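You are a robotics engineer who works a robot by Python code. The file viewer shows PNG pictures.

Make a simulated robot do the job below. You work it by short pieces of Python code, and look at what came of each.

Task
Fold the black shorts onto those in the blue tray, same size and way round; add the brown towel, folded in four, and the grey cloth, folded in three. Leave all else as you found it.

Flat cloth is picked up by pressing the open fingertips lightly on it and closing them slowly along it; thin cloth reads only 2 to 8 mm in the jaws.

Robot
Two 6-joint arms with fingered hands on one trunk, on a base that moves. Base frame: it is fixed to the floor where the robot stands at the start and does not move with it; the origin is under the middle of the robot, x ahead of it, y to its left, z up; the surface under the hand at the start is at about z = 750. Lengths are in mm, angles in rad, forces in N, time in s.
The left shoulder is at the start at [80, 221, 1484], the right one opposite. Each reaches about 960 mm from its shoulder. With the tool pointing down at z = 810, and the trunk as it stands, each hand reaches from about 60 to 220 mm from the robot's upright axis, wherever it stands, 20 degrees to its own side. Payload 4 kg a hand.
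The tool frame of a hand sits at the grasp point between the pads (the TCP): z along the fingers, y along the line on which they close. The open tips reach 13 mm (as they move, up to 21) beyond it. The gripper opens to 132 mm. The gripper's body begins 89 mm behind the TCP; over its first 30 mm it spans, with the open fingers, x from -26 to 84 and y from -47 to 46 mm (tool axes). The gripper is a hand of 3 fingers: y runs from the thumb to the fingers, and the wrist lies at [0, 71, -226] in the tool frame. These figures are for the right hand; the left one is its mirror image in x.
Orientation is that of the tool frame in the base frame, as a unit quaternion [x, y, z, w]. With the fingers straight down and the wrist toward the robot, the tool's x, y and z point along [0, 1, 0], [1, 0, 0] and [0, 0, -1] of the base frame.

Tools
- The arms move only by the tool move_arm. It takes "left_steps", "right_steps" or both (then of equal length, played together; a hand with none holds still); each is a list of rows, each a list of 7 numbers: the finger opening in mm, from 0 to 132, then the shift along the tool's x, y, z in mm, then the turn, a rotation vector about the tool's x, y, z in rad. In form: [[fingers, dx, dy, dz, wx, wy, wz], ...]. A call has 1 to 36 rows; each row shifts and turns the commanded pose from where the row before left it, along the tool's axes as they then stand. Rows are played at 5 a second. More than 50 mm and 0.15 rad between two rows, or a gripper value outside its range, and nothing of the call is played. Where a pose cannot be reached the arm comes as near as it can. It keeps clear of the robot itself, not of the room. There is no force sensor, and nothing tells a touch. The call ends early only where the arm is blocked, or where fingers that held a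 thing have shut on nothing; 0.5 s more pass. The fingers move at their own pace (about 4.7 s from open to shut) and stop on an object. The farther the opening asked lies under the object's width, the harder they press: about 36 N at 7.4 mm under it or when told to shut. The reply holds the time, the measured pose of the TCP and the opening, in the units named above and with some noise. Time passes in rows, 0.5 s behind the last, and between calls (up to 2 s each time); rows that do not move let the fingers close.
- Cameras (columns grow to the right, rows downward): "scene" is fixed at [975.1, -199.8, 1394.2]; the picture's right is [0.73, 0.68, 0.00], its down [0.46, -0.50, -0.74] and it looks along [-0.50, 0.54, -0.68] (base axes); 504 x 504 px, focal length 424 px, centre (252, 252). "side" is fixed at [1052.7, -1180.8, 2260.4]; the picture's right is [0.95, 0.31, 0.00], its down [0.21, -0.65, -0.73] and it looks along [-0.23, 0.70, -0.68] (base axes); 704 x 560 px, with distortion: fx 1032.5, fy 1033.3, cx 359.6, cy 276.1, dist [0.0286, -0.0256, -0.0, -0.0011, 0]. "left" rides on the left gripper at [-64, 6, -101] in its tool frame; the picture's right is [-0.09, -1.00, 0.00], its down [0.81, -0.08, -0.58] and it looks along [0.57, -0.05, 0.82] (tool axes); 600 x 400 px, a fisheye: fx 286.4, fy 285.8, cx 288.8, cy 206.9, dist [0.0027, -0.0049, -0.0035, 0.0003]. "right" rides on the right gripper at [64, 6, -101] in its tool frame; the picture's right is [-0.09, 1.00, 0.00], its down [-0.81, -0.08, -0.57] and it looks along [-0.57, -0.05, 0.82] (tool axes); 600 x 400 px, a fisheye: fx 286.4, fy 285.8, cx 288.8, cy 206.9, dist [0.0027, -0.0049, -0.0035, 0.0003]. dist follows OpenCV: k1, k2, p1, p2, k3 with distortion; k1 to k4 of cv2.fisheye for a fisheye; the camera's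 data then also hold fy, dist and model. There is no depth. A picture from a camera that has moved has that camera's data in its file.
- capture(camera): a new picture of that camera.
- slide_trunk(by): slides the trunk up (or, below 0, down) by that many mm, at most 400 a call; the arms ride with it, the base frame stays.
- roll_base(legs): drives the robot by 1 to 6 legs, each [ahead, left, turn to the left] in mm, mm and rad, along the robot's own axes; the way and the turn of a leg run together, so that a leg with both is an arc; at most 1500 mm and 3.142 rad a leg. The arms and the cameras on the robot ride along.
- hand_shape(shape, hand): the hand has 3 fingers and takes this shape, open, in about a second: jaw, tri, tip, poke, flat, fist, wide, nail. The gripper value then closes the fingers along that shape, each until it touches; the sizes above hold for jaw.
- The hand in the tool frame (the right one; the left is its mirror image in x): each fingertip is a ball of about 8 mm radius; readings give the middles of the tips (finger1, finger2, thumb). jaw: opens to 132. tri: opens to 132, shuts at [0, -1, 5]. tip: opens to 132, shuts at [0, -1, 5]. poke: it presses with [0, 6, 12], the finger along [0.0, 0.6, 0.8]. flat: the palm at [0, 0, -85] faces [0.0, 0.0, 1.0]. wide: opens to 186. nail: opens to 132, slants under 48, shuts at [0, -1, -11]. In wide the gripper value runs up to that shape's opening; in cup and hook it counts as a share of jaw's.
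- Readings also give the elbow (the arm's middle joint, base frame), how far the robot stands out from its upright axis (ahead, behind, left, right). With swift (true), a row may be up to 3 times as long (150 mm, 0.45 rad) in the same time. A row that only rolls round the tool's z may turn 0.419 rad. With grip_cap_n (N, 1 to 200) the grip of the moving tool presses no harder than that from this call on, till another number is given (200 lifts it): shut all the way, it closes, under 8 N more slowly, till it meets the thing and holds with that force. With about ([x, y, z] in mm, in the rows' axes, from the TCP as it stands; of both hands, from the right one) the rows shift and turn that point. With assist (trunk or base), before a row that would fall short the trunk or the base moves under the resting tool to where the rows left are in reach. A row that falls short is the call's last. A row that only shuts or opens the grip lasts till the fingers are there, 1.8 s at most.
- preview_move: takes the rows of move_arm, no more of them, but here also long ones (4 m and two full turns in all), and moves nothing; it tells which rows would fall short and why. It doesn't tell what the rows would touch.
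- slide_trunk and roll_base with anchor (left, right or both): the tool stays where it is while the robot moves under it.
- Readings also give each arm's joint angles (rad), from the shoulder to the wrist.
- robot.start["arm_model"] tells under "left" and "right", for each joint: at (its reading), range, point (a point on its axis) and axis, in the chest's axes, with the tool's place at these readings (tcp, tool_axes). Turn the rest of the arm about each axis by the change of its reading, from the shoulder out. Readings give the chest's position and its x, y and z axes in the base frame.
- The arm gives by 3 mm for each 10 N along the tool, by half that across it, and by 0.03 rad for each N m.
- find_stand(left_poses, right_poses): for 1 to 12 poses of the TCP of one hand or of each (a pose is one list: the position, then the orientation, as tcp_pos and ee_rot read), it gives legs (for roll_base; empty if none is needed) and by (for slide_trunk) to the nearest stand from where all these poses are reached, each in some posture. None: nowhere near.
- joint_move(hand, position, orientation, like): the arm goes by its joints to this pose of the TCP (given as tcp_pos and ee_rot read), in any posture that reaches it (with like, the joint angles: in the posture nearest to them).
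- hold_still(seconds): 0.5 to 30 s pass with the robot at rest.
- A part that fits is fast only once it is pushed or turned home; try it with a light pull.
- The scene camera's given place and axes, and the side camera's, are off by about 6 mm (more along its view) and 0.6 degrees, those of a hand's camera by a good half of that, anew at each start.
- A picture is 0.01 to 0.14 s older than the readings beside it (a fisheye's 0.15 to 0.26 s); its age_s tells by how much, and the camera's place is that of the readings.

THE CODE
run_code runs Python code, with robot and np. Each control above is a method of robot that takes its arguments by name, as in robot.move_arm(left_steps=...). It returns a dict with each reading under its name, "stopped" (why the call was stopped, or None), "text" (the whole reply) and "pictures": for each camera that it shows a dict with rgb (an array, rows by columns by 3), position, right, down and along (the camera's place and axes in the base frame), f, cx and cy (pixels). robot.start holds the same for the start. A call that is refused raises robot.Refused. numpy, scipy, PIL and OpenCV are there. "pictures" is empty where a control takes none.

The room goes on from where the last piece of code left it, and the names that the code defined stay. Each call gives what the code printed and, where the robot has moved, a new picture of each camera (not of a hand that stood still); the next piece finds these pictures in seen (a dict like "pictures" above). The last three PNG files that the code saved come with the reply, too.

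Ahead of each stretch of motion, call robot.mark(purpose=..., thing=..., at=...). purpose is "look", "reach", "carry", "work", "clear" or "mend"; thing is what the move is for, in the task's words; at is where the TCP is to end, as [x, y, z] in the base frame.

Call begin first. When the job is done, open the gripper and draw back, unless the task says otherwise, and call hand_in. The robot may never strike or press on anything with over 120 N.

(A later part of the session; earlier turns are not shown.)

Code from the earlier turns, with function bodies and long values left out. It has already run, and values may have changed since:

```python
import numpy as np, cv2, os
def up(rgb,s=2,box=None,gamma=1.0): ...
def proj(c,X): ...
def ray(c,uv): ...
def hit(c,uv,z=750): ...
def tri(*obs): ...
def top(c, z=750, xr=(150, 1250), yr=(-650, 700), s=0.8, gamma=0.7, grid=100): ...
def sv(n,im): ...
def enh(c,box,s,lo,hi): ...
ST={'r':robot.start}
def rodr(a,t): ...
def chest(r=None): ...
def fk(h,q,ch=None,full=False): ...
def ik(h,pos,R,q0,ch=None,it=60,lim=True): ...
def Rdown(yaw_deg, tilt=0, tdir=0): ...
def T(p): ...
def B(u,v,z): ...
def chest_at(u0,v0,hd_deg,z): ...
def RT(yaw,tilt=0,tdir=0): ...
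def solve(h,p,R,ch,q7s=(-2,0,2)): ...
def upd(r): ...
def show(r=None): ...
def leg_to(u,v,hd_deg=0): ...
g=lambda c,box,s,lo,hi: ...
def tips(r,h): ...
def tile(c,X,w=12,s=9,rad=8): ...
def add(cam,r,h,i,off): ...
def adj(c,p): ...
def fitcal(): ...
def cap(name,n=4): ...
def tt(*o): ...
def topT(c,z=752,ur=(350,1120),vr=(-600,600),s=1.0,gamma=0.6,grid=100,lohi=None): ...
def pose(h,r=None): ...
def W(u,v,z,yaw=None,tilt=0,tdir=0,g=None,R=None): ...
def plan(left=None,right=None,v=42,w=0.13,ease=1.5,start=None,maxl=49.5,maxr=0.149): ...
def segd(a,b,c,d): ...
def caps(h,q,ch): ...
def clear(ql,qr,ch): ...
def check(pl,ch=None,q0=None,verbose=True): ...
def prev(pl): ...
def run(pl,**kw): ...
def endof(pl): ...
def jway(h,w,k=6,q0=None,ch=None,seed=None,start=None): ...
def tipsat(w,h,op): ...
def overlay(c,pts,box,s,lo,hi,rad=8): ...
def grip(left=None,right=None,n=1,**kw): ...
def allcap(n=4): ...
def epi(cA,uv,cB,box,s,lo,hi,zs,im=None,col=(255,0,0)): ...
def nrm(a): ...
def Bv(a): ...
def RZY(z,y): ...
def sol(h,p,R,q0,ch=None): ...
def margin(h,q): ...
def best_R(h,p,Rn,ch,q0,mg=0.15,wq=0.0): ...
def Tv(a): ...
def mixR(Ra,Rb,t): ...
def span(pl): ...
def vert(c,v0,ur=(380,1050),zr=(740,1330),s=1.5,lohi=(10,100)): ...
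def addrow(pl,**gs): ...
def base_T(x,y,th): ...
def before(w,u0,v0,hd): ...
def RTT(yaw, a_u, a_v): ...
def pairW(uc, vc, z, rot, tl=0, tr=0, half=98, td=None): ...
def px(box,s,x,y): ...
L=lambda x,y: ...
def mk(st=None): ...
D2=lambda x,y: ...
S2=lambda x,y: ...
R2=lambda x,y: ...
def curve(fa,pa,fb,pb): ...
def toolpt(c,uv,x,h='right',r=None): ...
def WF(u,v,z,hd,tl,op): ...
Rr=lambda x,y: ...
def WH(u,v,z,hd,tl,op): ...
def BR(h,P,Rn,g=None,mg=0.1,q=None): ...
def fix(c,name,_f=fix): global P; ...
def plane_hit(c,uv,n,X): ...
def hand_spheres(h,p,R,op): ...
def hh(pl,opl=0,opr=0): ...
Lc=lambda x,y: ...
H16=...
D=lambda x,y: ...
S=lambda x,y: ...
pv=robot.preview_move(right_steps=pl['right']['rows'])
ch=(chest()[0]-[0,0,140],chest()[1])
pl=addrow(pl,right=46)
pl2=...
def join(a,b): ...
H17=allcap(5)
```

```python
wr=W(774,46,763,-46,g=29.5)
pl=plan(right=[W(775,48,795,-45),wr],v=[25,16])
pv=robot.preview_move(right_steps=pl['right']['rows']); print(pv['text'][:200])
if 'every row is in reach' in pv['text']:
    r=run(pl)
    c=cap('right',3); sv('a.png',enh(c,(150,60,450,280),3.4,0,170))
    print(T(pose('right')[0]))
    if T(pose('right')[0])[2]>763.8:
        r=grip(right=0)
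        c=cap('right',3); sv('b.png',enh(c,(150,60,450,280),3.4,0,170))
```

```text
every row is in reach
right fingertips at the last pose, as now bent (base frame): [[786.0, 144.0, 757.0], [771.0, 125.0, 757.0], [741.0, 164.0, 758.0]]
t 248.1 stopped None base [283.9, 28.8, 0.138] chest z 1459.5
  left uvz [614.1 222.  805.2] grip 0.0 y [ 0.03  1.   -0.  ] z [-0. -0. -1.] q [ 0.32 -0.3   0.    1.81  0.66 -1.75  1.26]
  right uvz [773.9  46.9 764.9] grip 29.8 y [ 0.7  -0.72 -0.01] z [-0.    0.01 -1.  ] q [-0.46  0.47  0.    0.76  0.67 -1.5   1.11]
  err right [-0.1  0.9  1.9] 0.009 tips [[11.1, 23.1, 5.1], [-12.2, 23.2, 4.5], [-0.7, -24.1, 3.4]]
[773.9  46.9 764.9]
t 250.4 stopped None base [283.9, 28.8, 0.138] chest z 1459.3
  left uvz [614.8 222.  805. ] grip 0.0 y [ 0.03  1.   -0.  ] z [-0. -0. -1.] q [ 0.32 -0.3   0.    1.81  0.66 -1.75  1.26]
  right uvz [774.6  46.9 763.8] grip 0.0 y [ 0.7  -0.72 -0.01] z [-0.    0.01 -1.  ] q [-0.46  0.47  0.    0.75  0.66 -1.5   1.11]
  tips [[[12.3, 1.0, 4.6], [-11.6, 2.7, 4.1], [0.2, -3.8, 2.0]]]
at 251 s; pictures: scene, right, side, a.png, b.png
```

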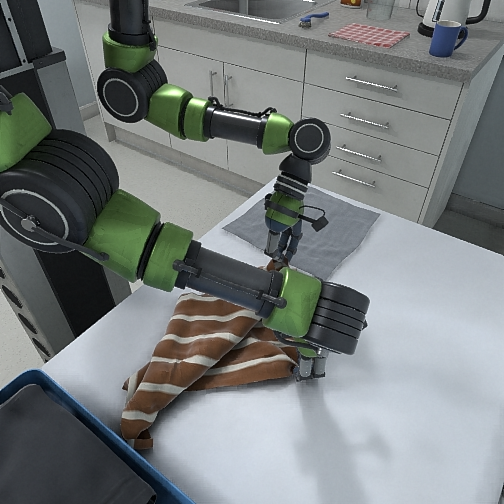

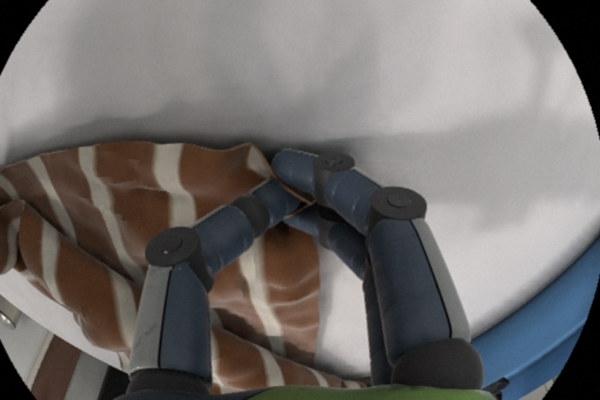

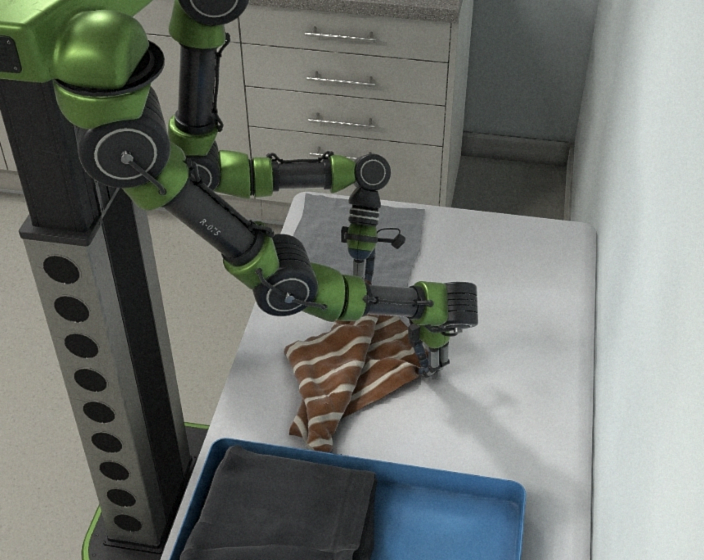

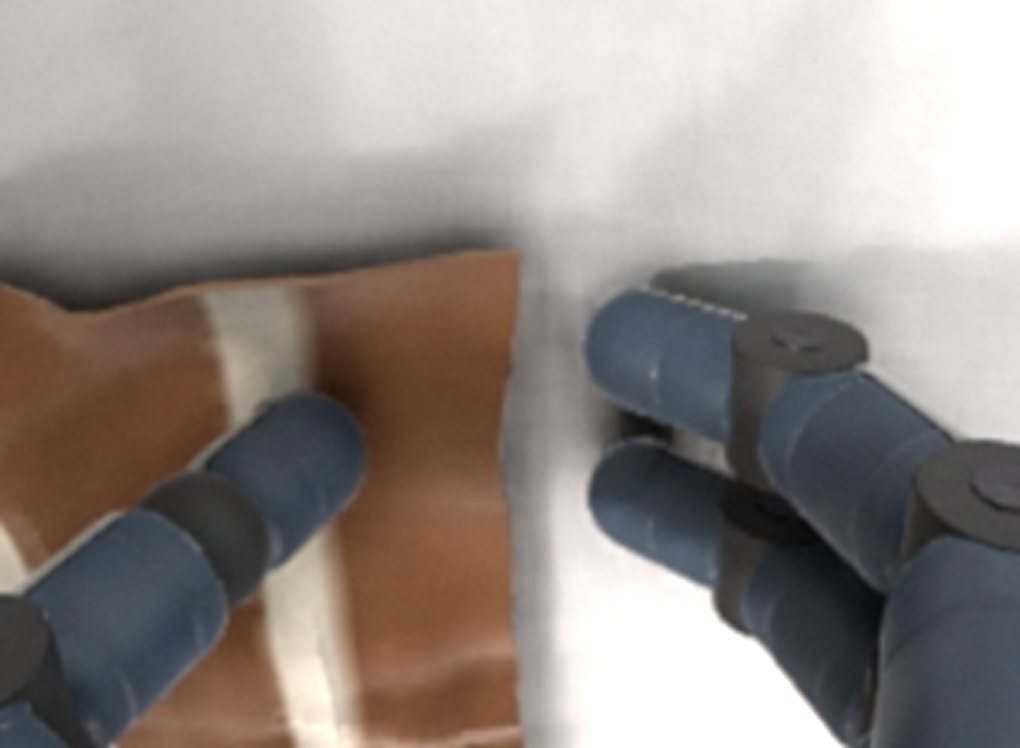

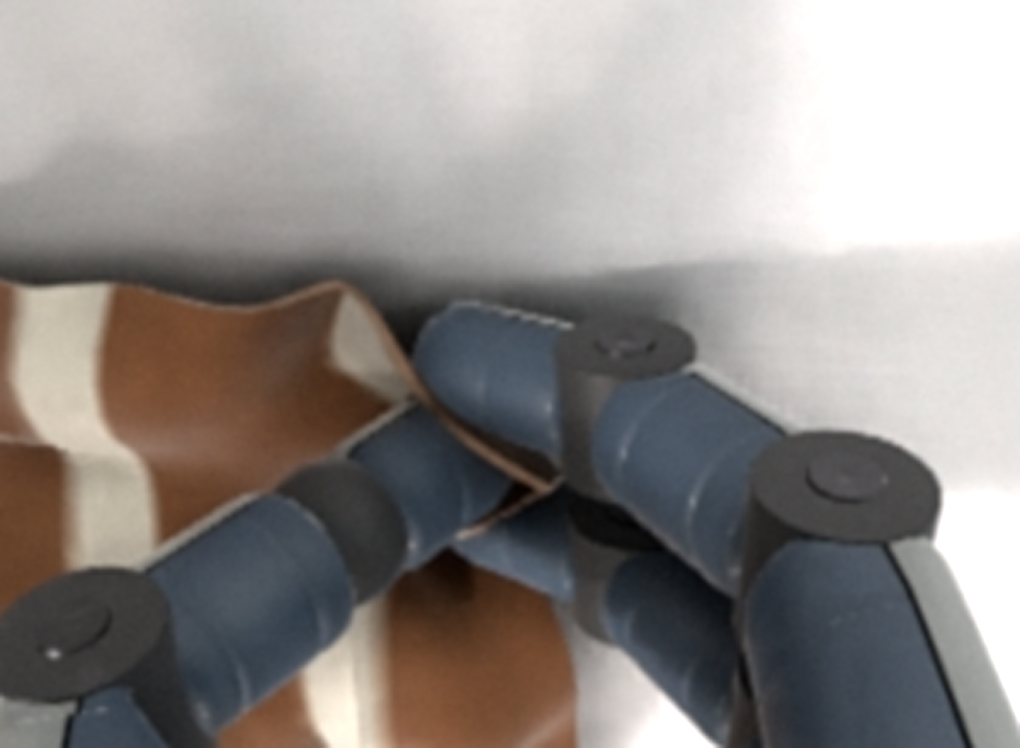

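```python
Lw=[W(640,208,880,88,5,0),W(700,190,1000,89,24,0),W(800,178,1140,90,50,0),W(915,172,1285,90,74,0)]
Rw=[W(768,20,850,-56,3,0),W(775,-45,985,-74,22,0),W(825,-105,1135,-86,50,0),W(915,-122,1285,-90,74,0)]
pl=plan(left=Lw,right=Rw,v=[26,38,40,38],ease=3.5)
check(pl); span(pl)
pv=robot.preview_move(**{h+'_steps':pl[h]['rows'] for h in pl}); print(pv['text'][:200])
if 'every row is in reach' in pv['text']:
    robot.mark(purpose='work',thing='brown towel',at=Lw[-1][0].tolist())
    r=run(pl)
    for i in range(3): c=cap('side',3)
    H18=allcap(2)
    sv('a.png',enh(H18['side'],(400,40,640,440),2.5,0,220))
```

```text
left rows 21 bad [] 
   qmin [ 0.11 -0.32  1.79  0.66 -1.81  1.26] qmax [ 0.33  0.17  2.44  0.83 -1.34  1.44] maxstep 0.08 elbow z 1083
right rows 21 bad [] 
   qmin [-0.46 -0.06  0.72  0.55 -1.66  1.1 ] qmax [-0.12  0.49  2.38  0.67 -1.25  1.64] maxstep 0.18 elbow z 1083
arm-arm clearance 135 at 4
span [241, 240, 238, 235, 232, 230, 229, 232, 237, 243, 250, 260, 271, 279, 284, 285, 287, 289, 291, 293, 294, 294]
every row is in reach
left fingertips at the last pose, as now bent (base frame): [[891.0, 294.0, 1295.0], [883.0, 291.0, 1273.0], [885.0, 286.0, 1285.0]]
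right fingertips at the last pose, as now ben
t 256.1 stopped None base [283.9, 28.8, 0.138] chest z 1459.3
  left uvz [ 913.7  169.  1285.4] grip 0.0 y [-0.  1.  0.] z [ 0.96  0.   -0.28] q [ 0.09  0.16  0.    2.35  0.81 -1.34  1.3 ]
  right uvz [ 913.5 -123.2 1283.3] grip 0.0 y [-0. -1.  0.] z [ 0.96 -0.   -0.27] q [-0.12  0.16  0.    2.34  0.61 -1.25  1.39]
  err left [-1.3 -3.   0.4] 0.004 tips [[-12.0, 1.5, 5.0], [11.6, 1.7, 6.6], [-0.7, -1.8, 0.5]]
  err right [-1.5 -1.2 -1.7] 0.004 tips [[12.0, -0.1, 3.8], [-11.9, 2.7, 5.0], [-0.2, -2.5, 1.0]]
at 258 s; pictures: scene, right, left, side, a.png
```

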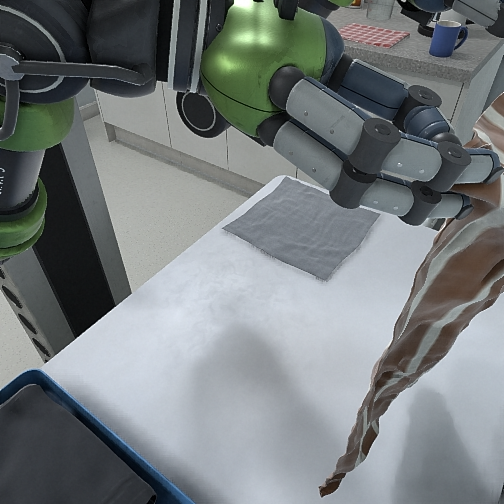

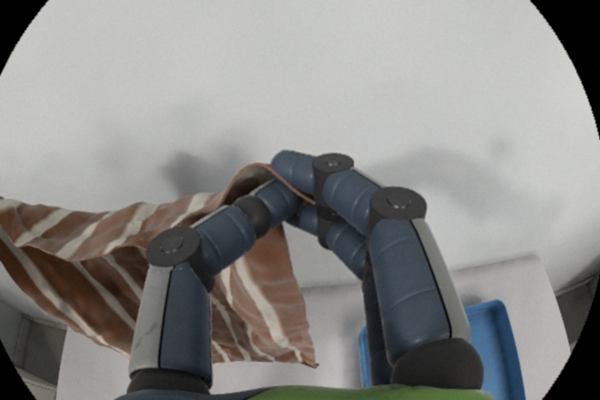

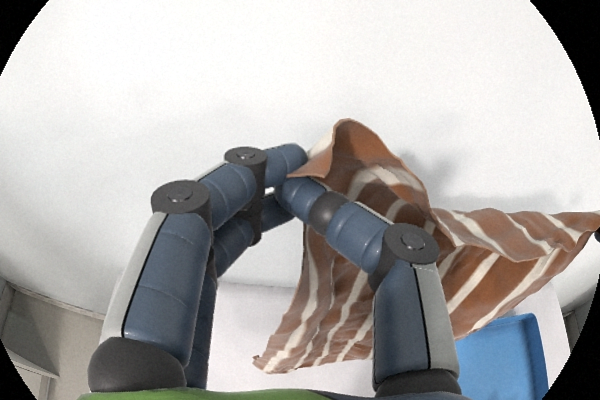

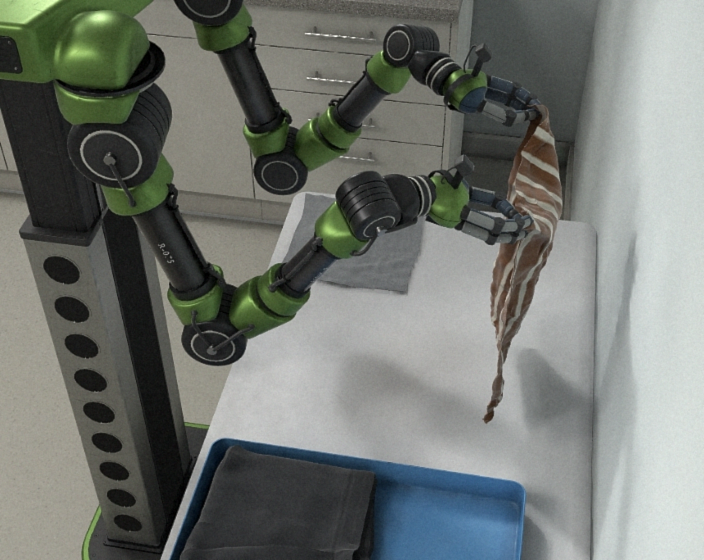

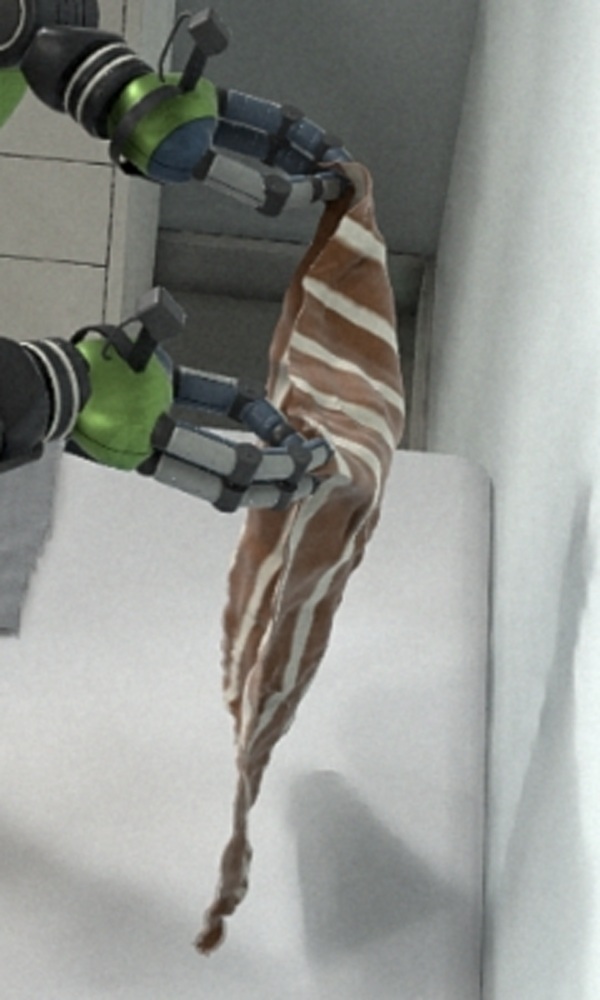

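```python
for i in range(14): c=cap('side',3)
H18=allcap(4)
sv('a.png',enh(H18['side'],(450,80,590,440),2.8,0,220))
sv('b.png',np.vstack([enh(H18['left'],(220,100,600,400),2.6,0,220),enh(H18['right'],(0,130,380,400),2.6,0,170)]))
sv('c.png',enh(H18['scene'],(290,200,504,504),3.2,0,240))
```

```text
at 259 s; pictures: a.png, b.png, c.png
```

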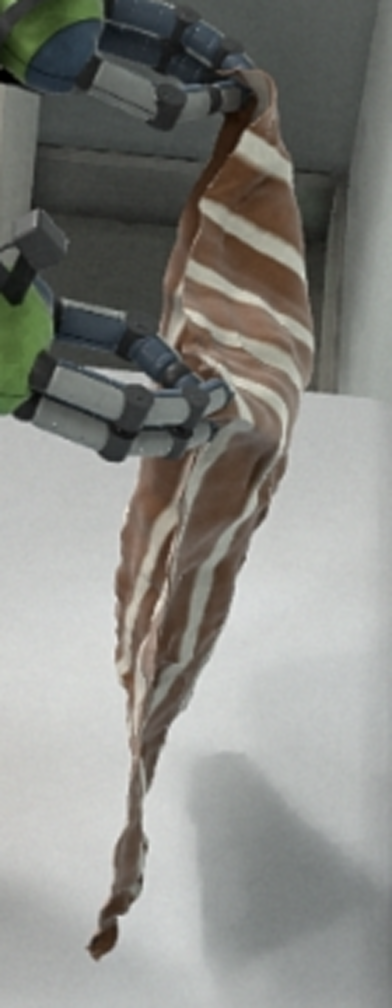

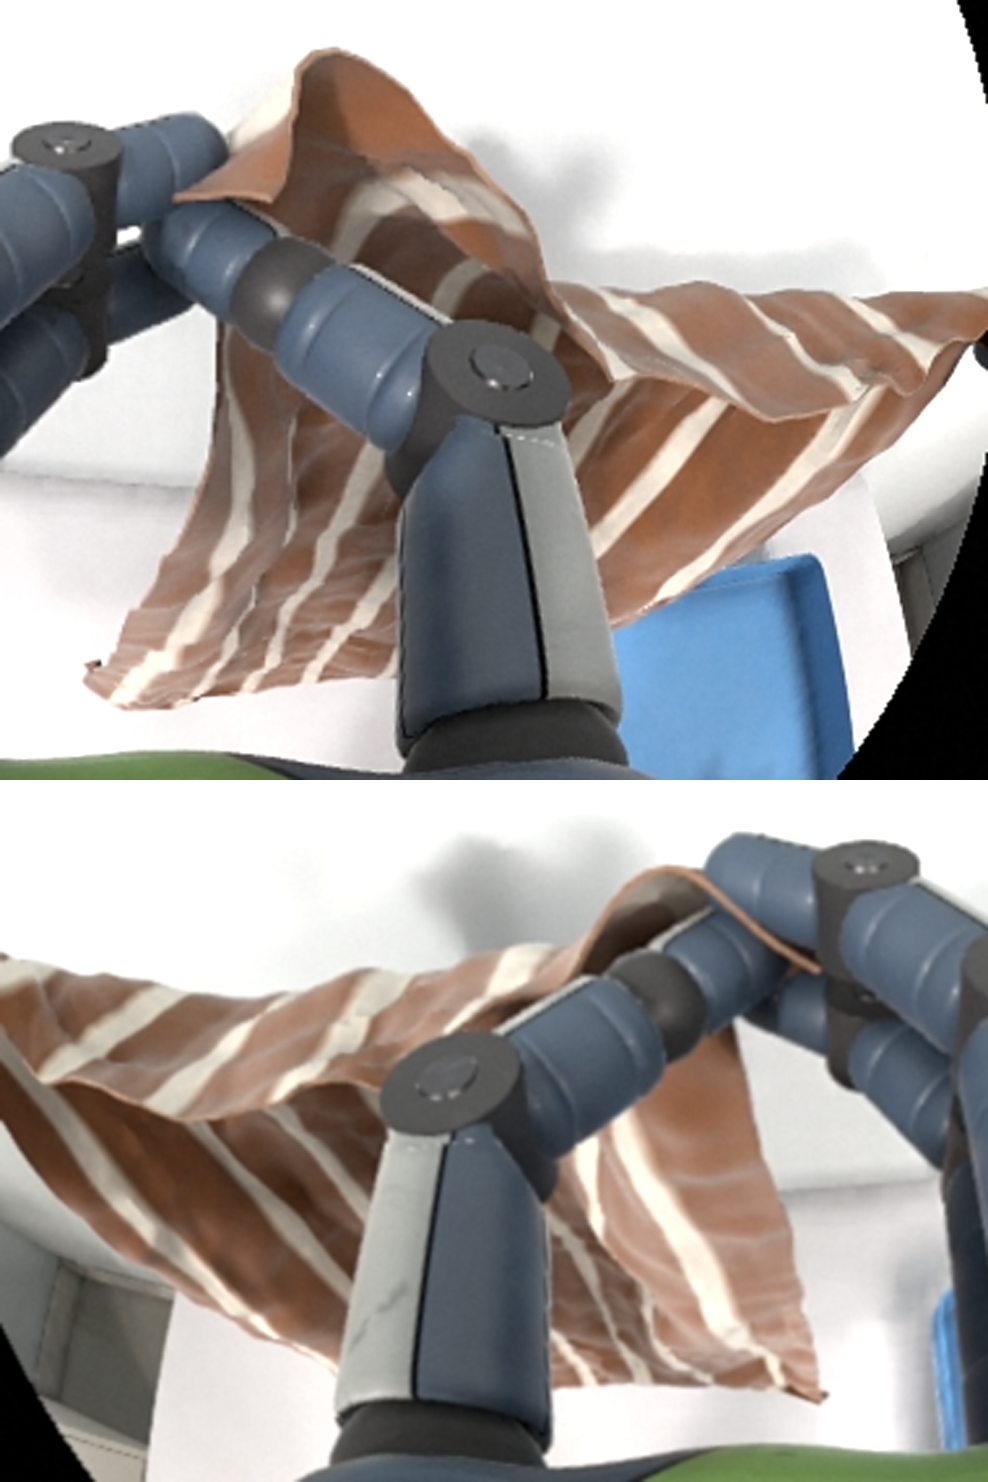

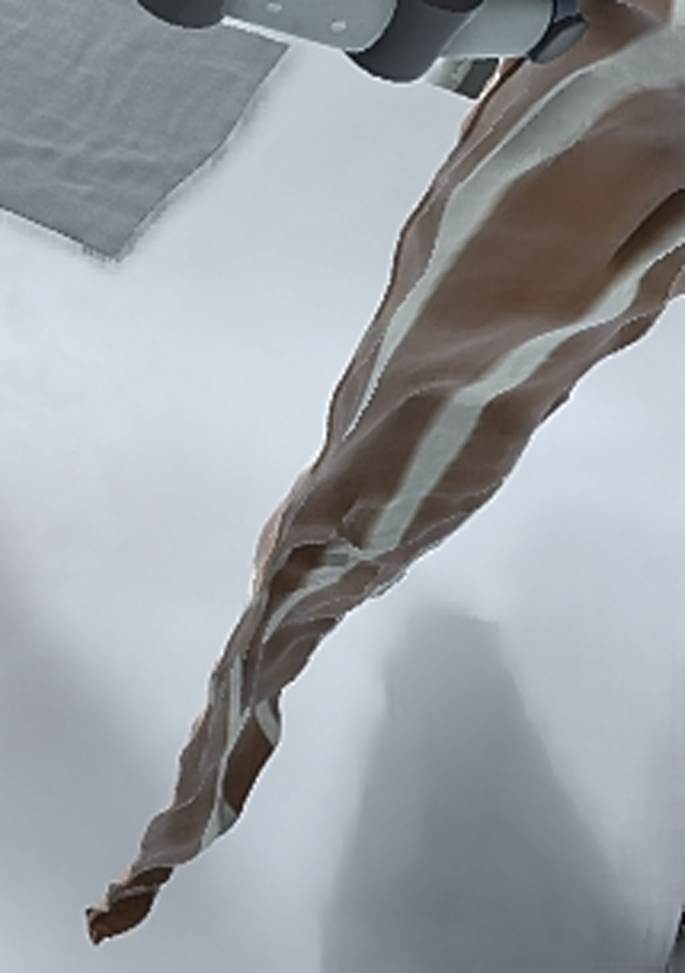

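```python
D=lambda x,y:(H18['side'],px((450,80),2.8,x,y)); S=lambda x,y:(H18['scene'],px((290,200),3.2,x,y)); Lc=lambda x,y:(H18['left'],px((220,100),2.6,x,y)); Rr=lambda x,y:(H18['right'],px((0,130),2.6,x,y-780))
print('right hem',tt(D(97,958),S(97,942),Rr(825,1398)))
print('left hem',[T(hit(H18['left'],px((220,100),2.6,86,668),z)) for z in (800,820,840)])
print('hem mid',[T(hit(H18['left'],px((220,100),2.6,*x),820)) for x in [(125,708),(250,690),(390,678)]],[T(hit(H18['right'],px((0,130),2.6,x,y-780),820)) for x,y in [(560,1385),(700,1385),(790,1388)]])
print('top edge',tt(Lc(770,417),Rr(355,1080)), tt(Lc(612,378),Rr(160,1115)))
```

```text
right hem (array([ 897. , -134.3,  841.6]), array([0.8, 1.5, 1.1]))
left hem [array([919.8, 198.1, 800. ]), array([916.8, 197.3, 820. ]), array([913.9, 196.5, 840. ])]
hem mid [array([888.6, 167.8, 820. ]), array([905.2,  78.4, 820. ]), array([911.3, -29.4, 820. ])] [array([910.2,  60.7, 820. ]), array([912.2, -45.2, 820. ]), array([ 907.6, -109.9,  820. ])]
top edge (array([ 920.5,  -17.4, 1230.7]), array([5.2, 5.2])) (array([ 918.1,   55. , 1236.3]), array([5., 5.]))
at 259 s; pictures: none, as the robot has not moved
```

```python
path=[(909,1228,66,304),(885,1201,60,309),(840,1179,53,310),(790,1136,44,310),(720,1068,31,310),(655,1003,20,310),(630,968,16,310)]
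vc=24
Lw=[W(u,vc+s/2,z,90,t,0) for u,z,t,s in path]; Rw=[W(u,vc-s/2,z,-90,t,0) for u,z,t,s in path]
pl=plan(left=Lw,right=Rw,v=[20,22,26,28,28,28,24],ease=3)
check(pl); span(pl)
pv=robot.preview_move(**{h+'_steps':pl[h]['rows'] for h in pl}); print(pv['text'][:200])
if 'every row is in reach' in pv['text']:
    robot.mark(purpose='work',thing='brown towel',at=Lw[-1][0].tolist())
    r=run(pl)
    H19=allcap(4)
    sv('a.png',enh(H19['side'],(290,200,540,470),3.6,0,220))
    sv('b.png',topT(H19['scene'],757,(580,980),(-230,260),2,0.9,50))
```

```text
left rows 21 bad [] 
   qmin [ 0.1  -0.44  2.28  0.75 -1.77  1.29] qmax [ 0.21  0.17  2.46  0.83 -1.34  1.53] maxstep 0.06 elbow z 1083
right rows 21 bad [] 
   qmin [-0.16 -0.45  2.28  0.61 -1.58  1.39] qmax [-0.1   0.16  2.46  0.64 -1.24  1.75] maxstep 0.05 elbow z 1082
arm-arm clearance 202 at 0
span [292, 293, 295, 299, 303, 305, 308, 310, 310, 310, 310, 310, 310, 310, 310, 310, 310, 310, 310, 310, 310, 310]
every row is in reach
left fingertips at the last pose, as now bent (base frame): [[614.0, 266.0, 966.0], [591.0, 263.0, 958.0], [602.0, 261.0, 966.0]]
right fingertips at the last pose, as now bent (
t 264.3 stopped None base [283.9, 28.8, 0.138] chest z 1459.3
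  left uvz [630.7 179.7 967.1] grip 0.0 y [ 0.  1. -0.] z [ 0.28 -0.   -0.96] q [ 0.21 -0.44  0.    2.36  0.76 -1.75  1.46]
  right uvz [ 629.1 -130.6  967.7] grip 0.0 y [-0. -1.  0.] z [ 0.27 -0.   -0.96] q [-0.16 -0.45  0.    2.37  0.65 -1.53  1.73]
  err left [ 0.7  0.7 -0.9] 0.006 tips [[-11.7, 2.2, 5.9], [12.4, 2.6, 5.2], [-0.4, -1.2, 1.5]]
  err right [-0.9  0.4 -0.3] 0.002 tips [[12.8, 0.7, 4.6], [-11.9, 2.7, 5.0], [-0.1, -0.9, 0.5]]
at 264 s; pictures: scene, right, left, side, a.png, b.png
```

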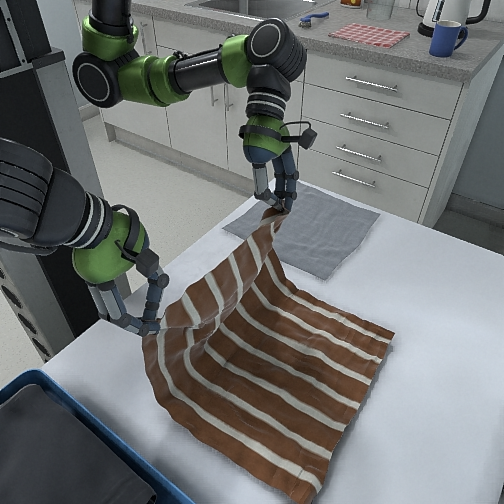

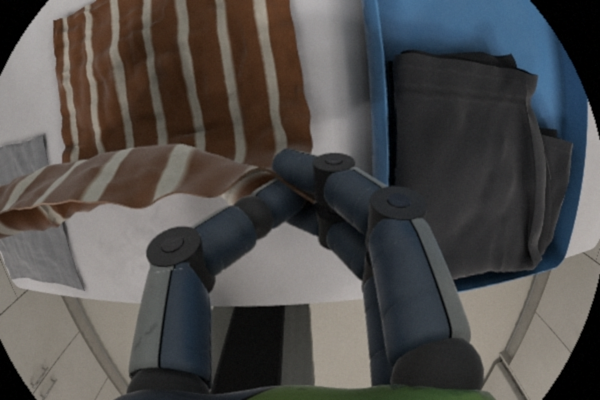

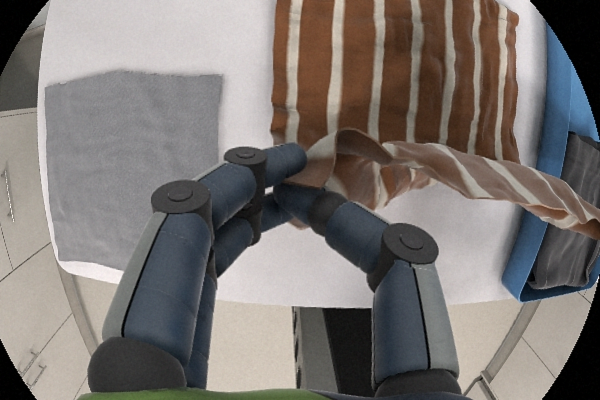

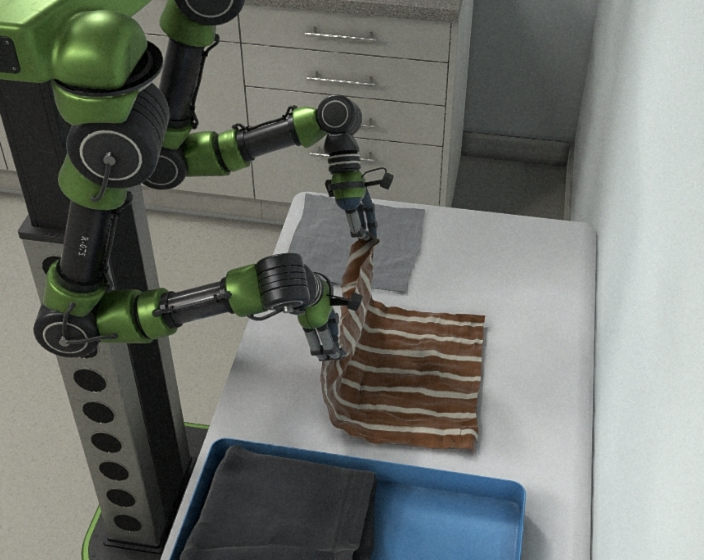

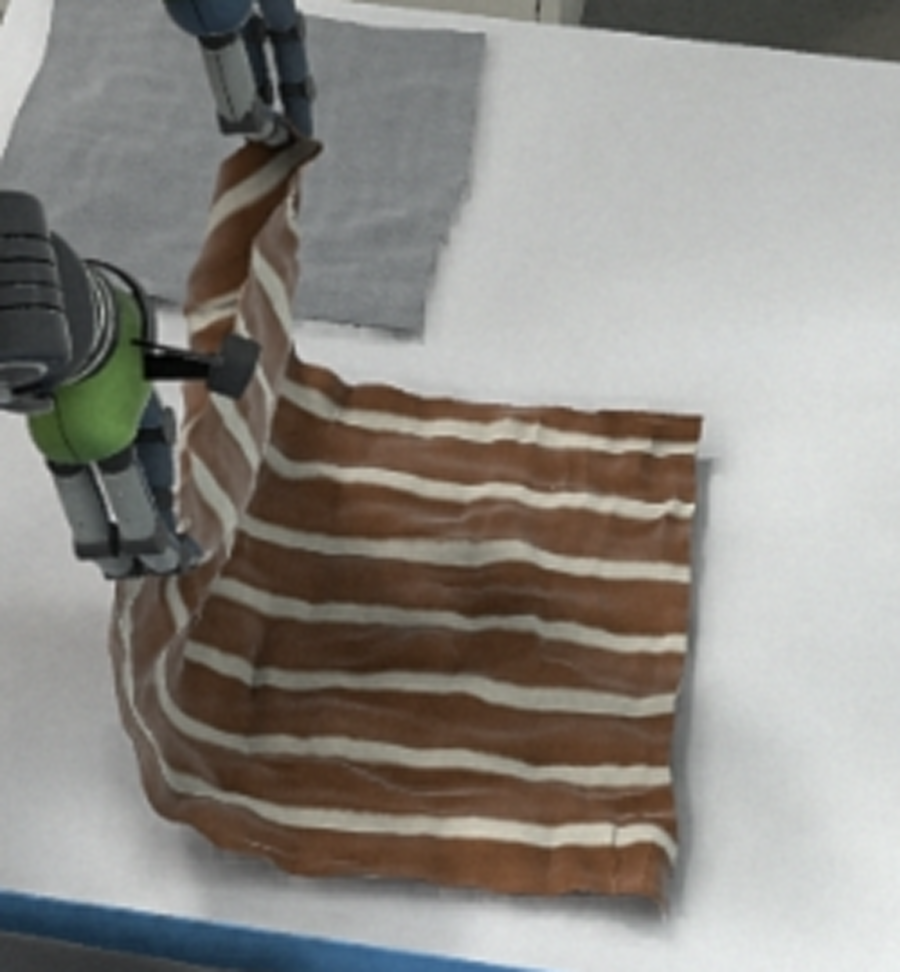

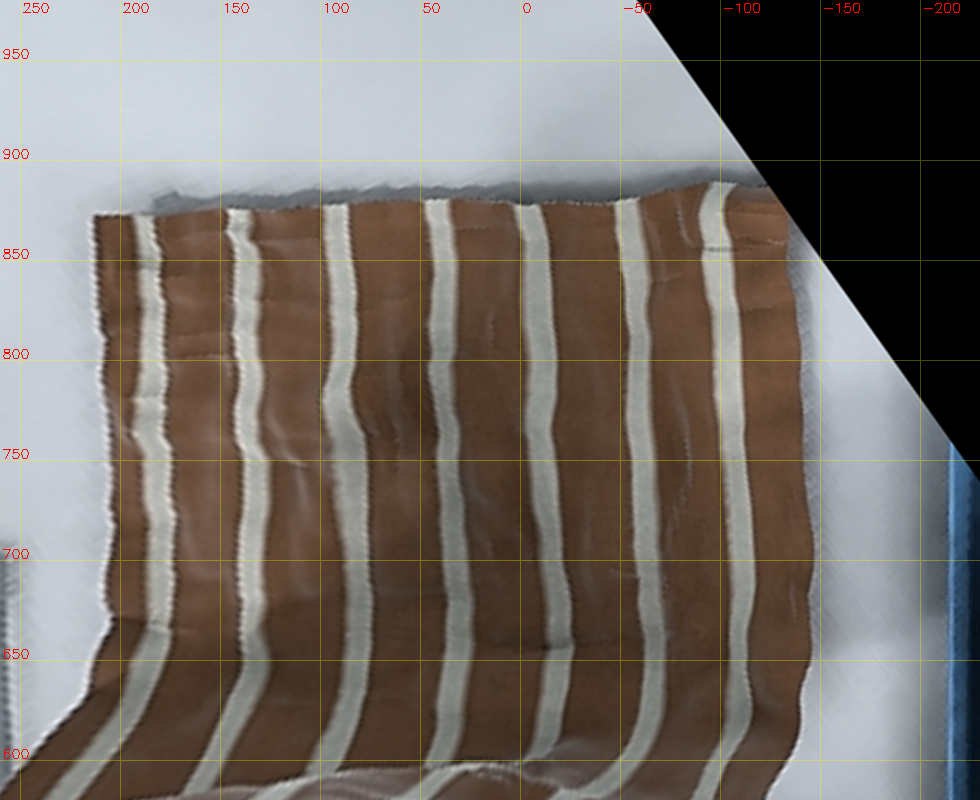

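```python
H19=allcap(8)
sv('a.png',enh(H19['scene'],(120,190,320,400),5,0,220))
sv('b.png',np.vstack([enh(H19['left'],(250,100,600,260),3,0,220),enh(H19['right'],(0,110,350,270),3,0,170)]))
sv('c.png',enh(H19['side'],(305,220,405,400),5.5,0,200))
```

```text
at 264 s; pictures: a.png, b.png, c.png
```

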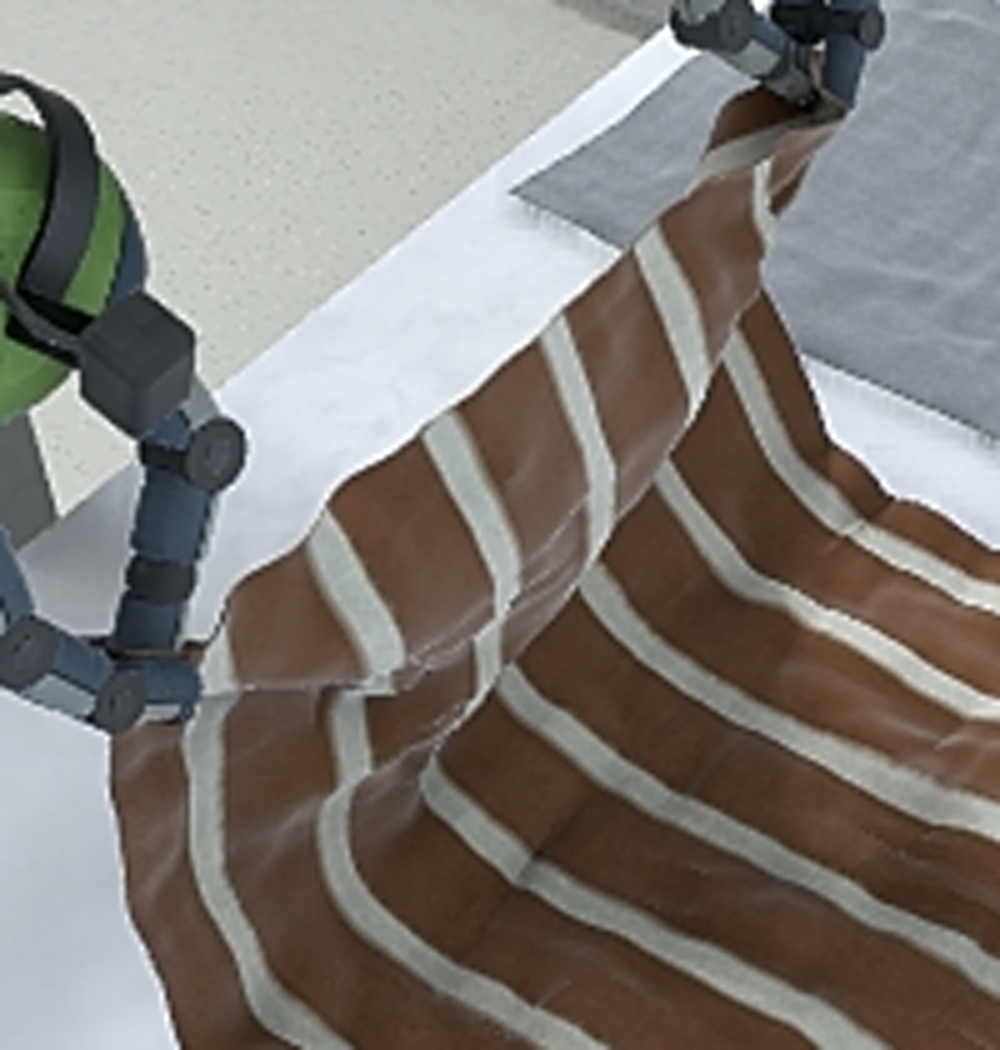

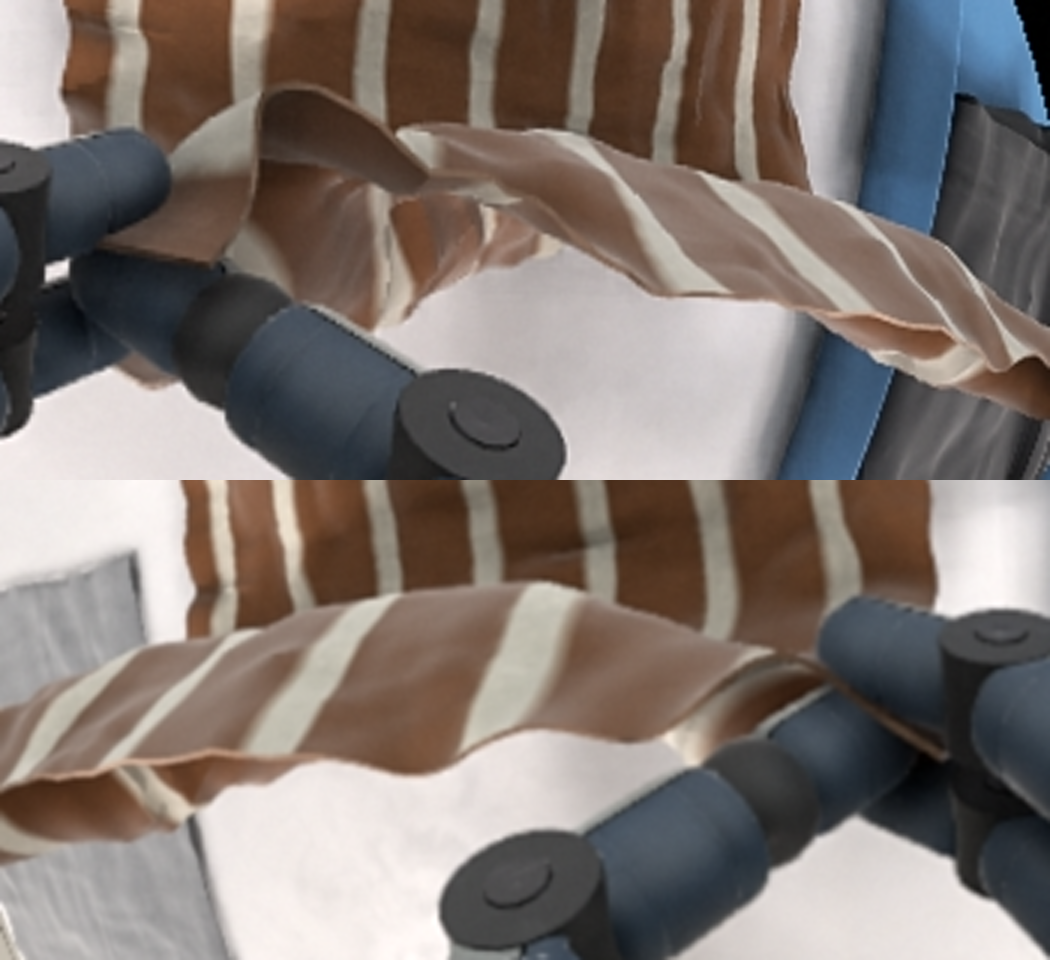

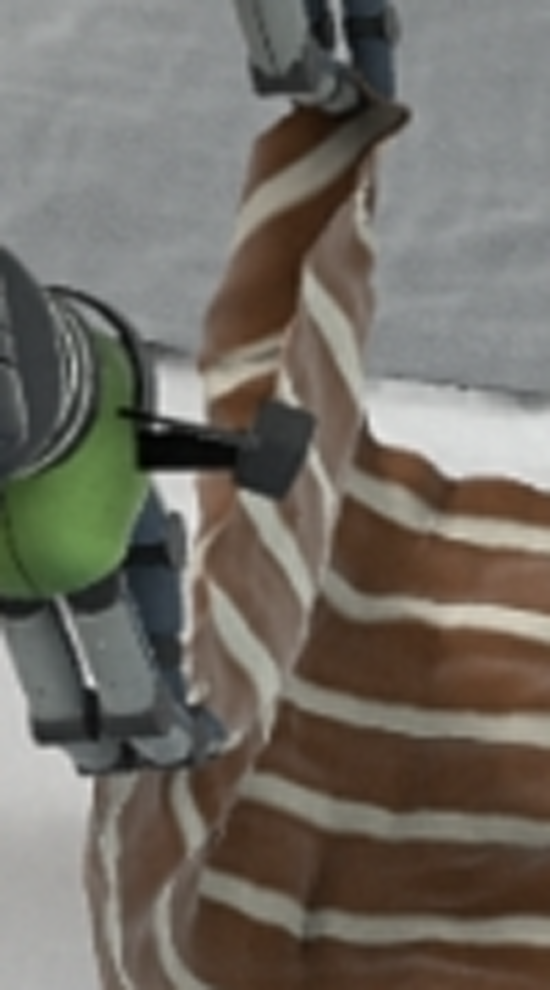

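```python
S=lambda x,y:(H19['scene'],px((120,190),5,x,y)); Lc=lambda x,y:(H19['left'],px((250,100),3,x,y)); Rr=lambda x,y:(H19['right'],px((0,110),3,x,y-480))
E=[tt(S(318,527),Rr(492,742),Lc(1020,360)),tt(S(440,425),Rr(272,752),Lc(950,338)),tt(S(553,325),Rr(112,765),Lc(850,312)),tt(S(648,238),Rr(15,780),Lc(690,292)),tt(S(763,168),Lc(440,178))]
for e in E: print(e)
print('ridge',tt(S(388,680),Rr(555,588)),tt(S(510,585),Rr(380,598)),tt(S(603,500),Rr(245,632)))
print('s7',tt(S(822,118),Lc(235,130)),'s1',tt(S(212,690),Rr(770,650)))
```

```text
(array([631.9, -67.5, 960.8]), array([2.7, 2.6, 0.7]))
(array([634.6, -18.4, 960.6]), array([2.8, 2.8, 0.7]))
(array([637.2,  32.2, 962.6]), array([2.7, 2.9, 0.9]))
(array([637.1,  81.3, 962.4]), array([2.9, 2.9, 1. ]))
(array([649. , 133.8, 964. ]), array([1.4, 1.4]))
ridge (array([650.2, -63.4, 905.3]), array([0.4, 0.4])) (array([654.6, -13.5, 901.1]), array([0.5, 0.5])) (array([653.7,  35.6, 897.3]), array([1.3, 1.3]))
s7 (array([652.2, 165.5, 966.2]), array([1.9, 1.9])) s1 (array([ 639.1, -115.4,  947.5]), array([0.1, 0.1]))
at 264 s; pictures: none, as the robot has not moved
```

```python
path=[(695,950,18,26,1),(752,905,16,29,3),(803,852,13,31,5),(836,806,10,33,6),(848,784,9,33,6)]
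Lw=[W(u-d,vc+156,z,90,t,0) for u,z,t,vc,d in path]; Rw=[W(u+d,vc-156,z,-90,t,0) for u,z,t,vc,d in path]
pl=plan(left=Lw,right=Rw,v=[28,28,26,22,16],ease=2.5)
check(pl); span(pl)
pv=robot.preview_move(**{h+'_steps':pl[h]['rows'] for h in pl}); print(pv['text'][:200])
if 'every row is in reach' in pv['text']:
    robot.mark(purpose='work',thing='brown towel',at=Lw[-1][0].tolist())
    r=run(pl)
    H20=allcap(4)
    sv('a.png',enh(H20['side'],(320,260,540,470),4,0,220))
    sv('b.png',np.vstack([enh(H20['left'],(200,40,600,330),2.5,0,220),enh(H20['right'],(0,40,400,330),2.5,0,170)]))
    sv('c.png',topT(H20['scene'],760,(580,980),(-230,260),2,0.9,50))
```

```text
left rows 15 bad [] 
   qmin [ 0.12 -0.43  1.18  0.72 -1.75  1.27] qmax [ 0.21  0.22  2.35  0.76 -1.4   1.47] maxstep 0.11 elbow z 1083
right rows 15 bad [] 
   qmin [-0.16 -0.44  1.14  0.64 -1.53  1.42] qmax [-0.09  0.25  2.36  0.72 -1.26  1.74] maxstep 0.12 elbow z 1082
arm-arm clearance 221 at 0
span [310, 310, 311, 312, 312, 312, 312, 312, 312, 312, 312, 312, 312, 312, 312, 312]
every row is in reach
left fingertips at the last pose, as now bent (base frame): [[822.0, 305.0, 780.0], [798.0, 302.0, 777.0], [810.0, 300.0, 783.0]]
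right fingertips at the last pose, as now bent (
t 267.7 stopped None base [283.9, 28.8, 0.138] chest z 1459.3
  left uvz [843.4 190.1 783.8] grip 0.0 y [-0.  1.  0.] z [ 0.16  0.   -0.99] q [ 0.12  0.2   0.    1.21  0.72 -1.4   1.27]
  right uvz [ 854.9 -122.3  784.3] grip 0.0 y [ 0. -1.  0.] z [ 0.16 -0.   -0.99] q [-0.09  0.23  0.    1.17  0.72 -1.26  1.42]
  err left [ 1.4  1.1 -0.2] 0.005 tips [[-12.2, 1.6, 4.0], [12.4, 2.6, 5.2], [-0.4, -1.2, 1.5]]
  err right [0.9 0.7 0.3] 0.006 tips [[12.8, 0.7, 4.6], [-11.9, 2.7, 5.0], [-0.1, -0.9, 0.5]]
at 269 s; pictures: scene, right, left, side, a.png, b.png, c.png
```

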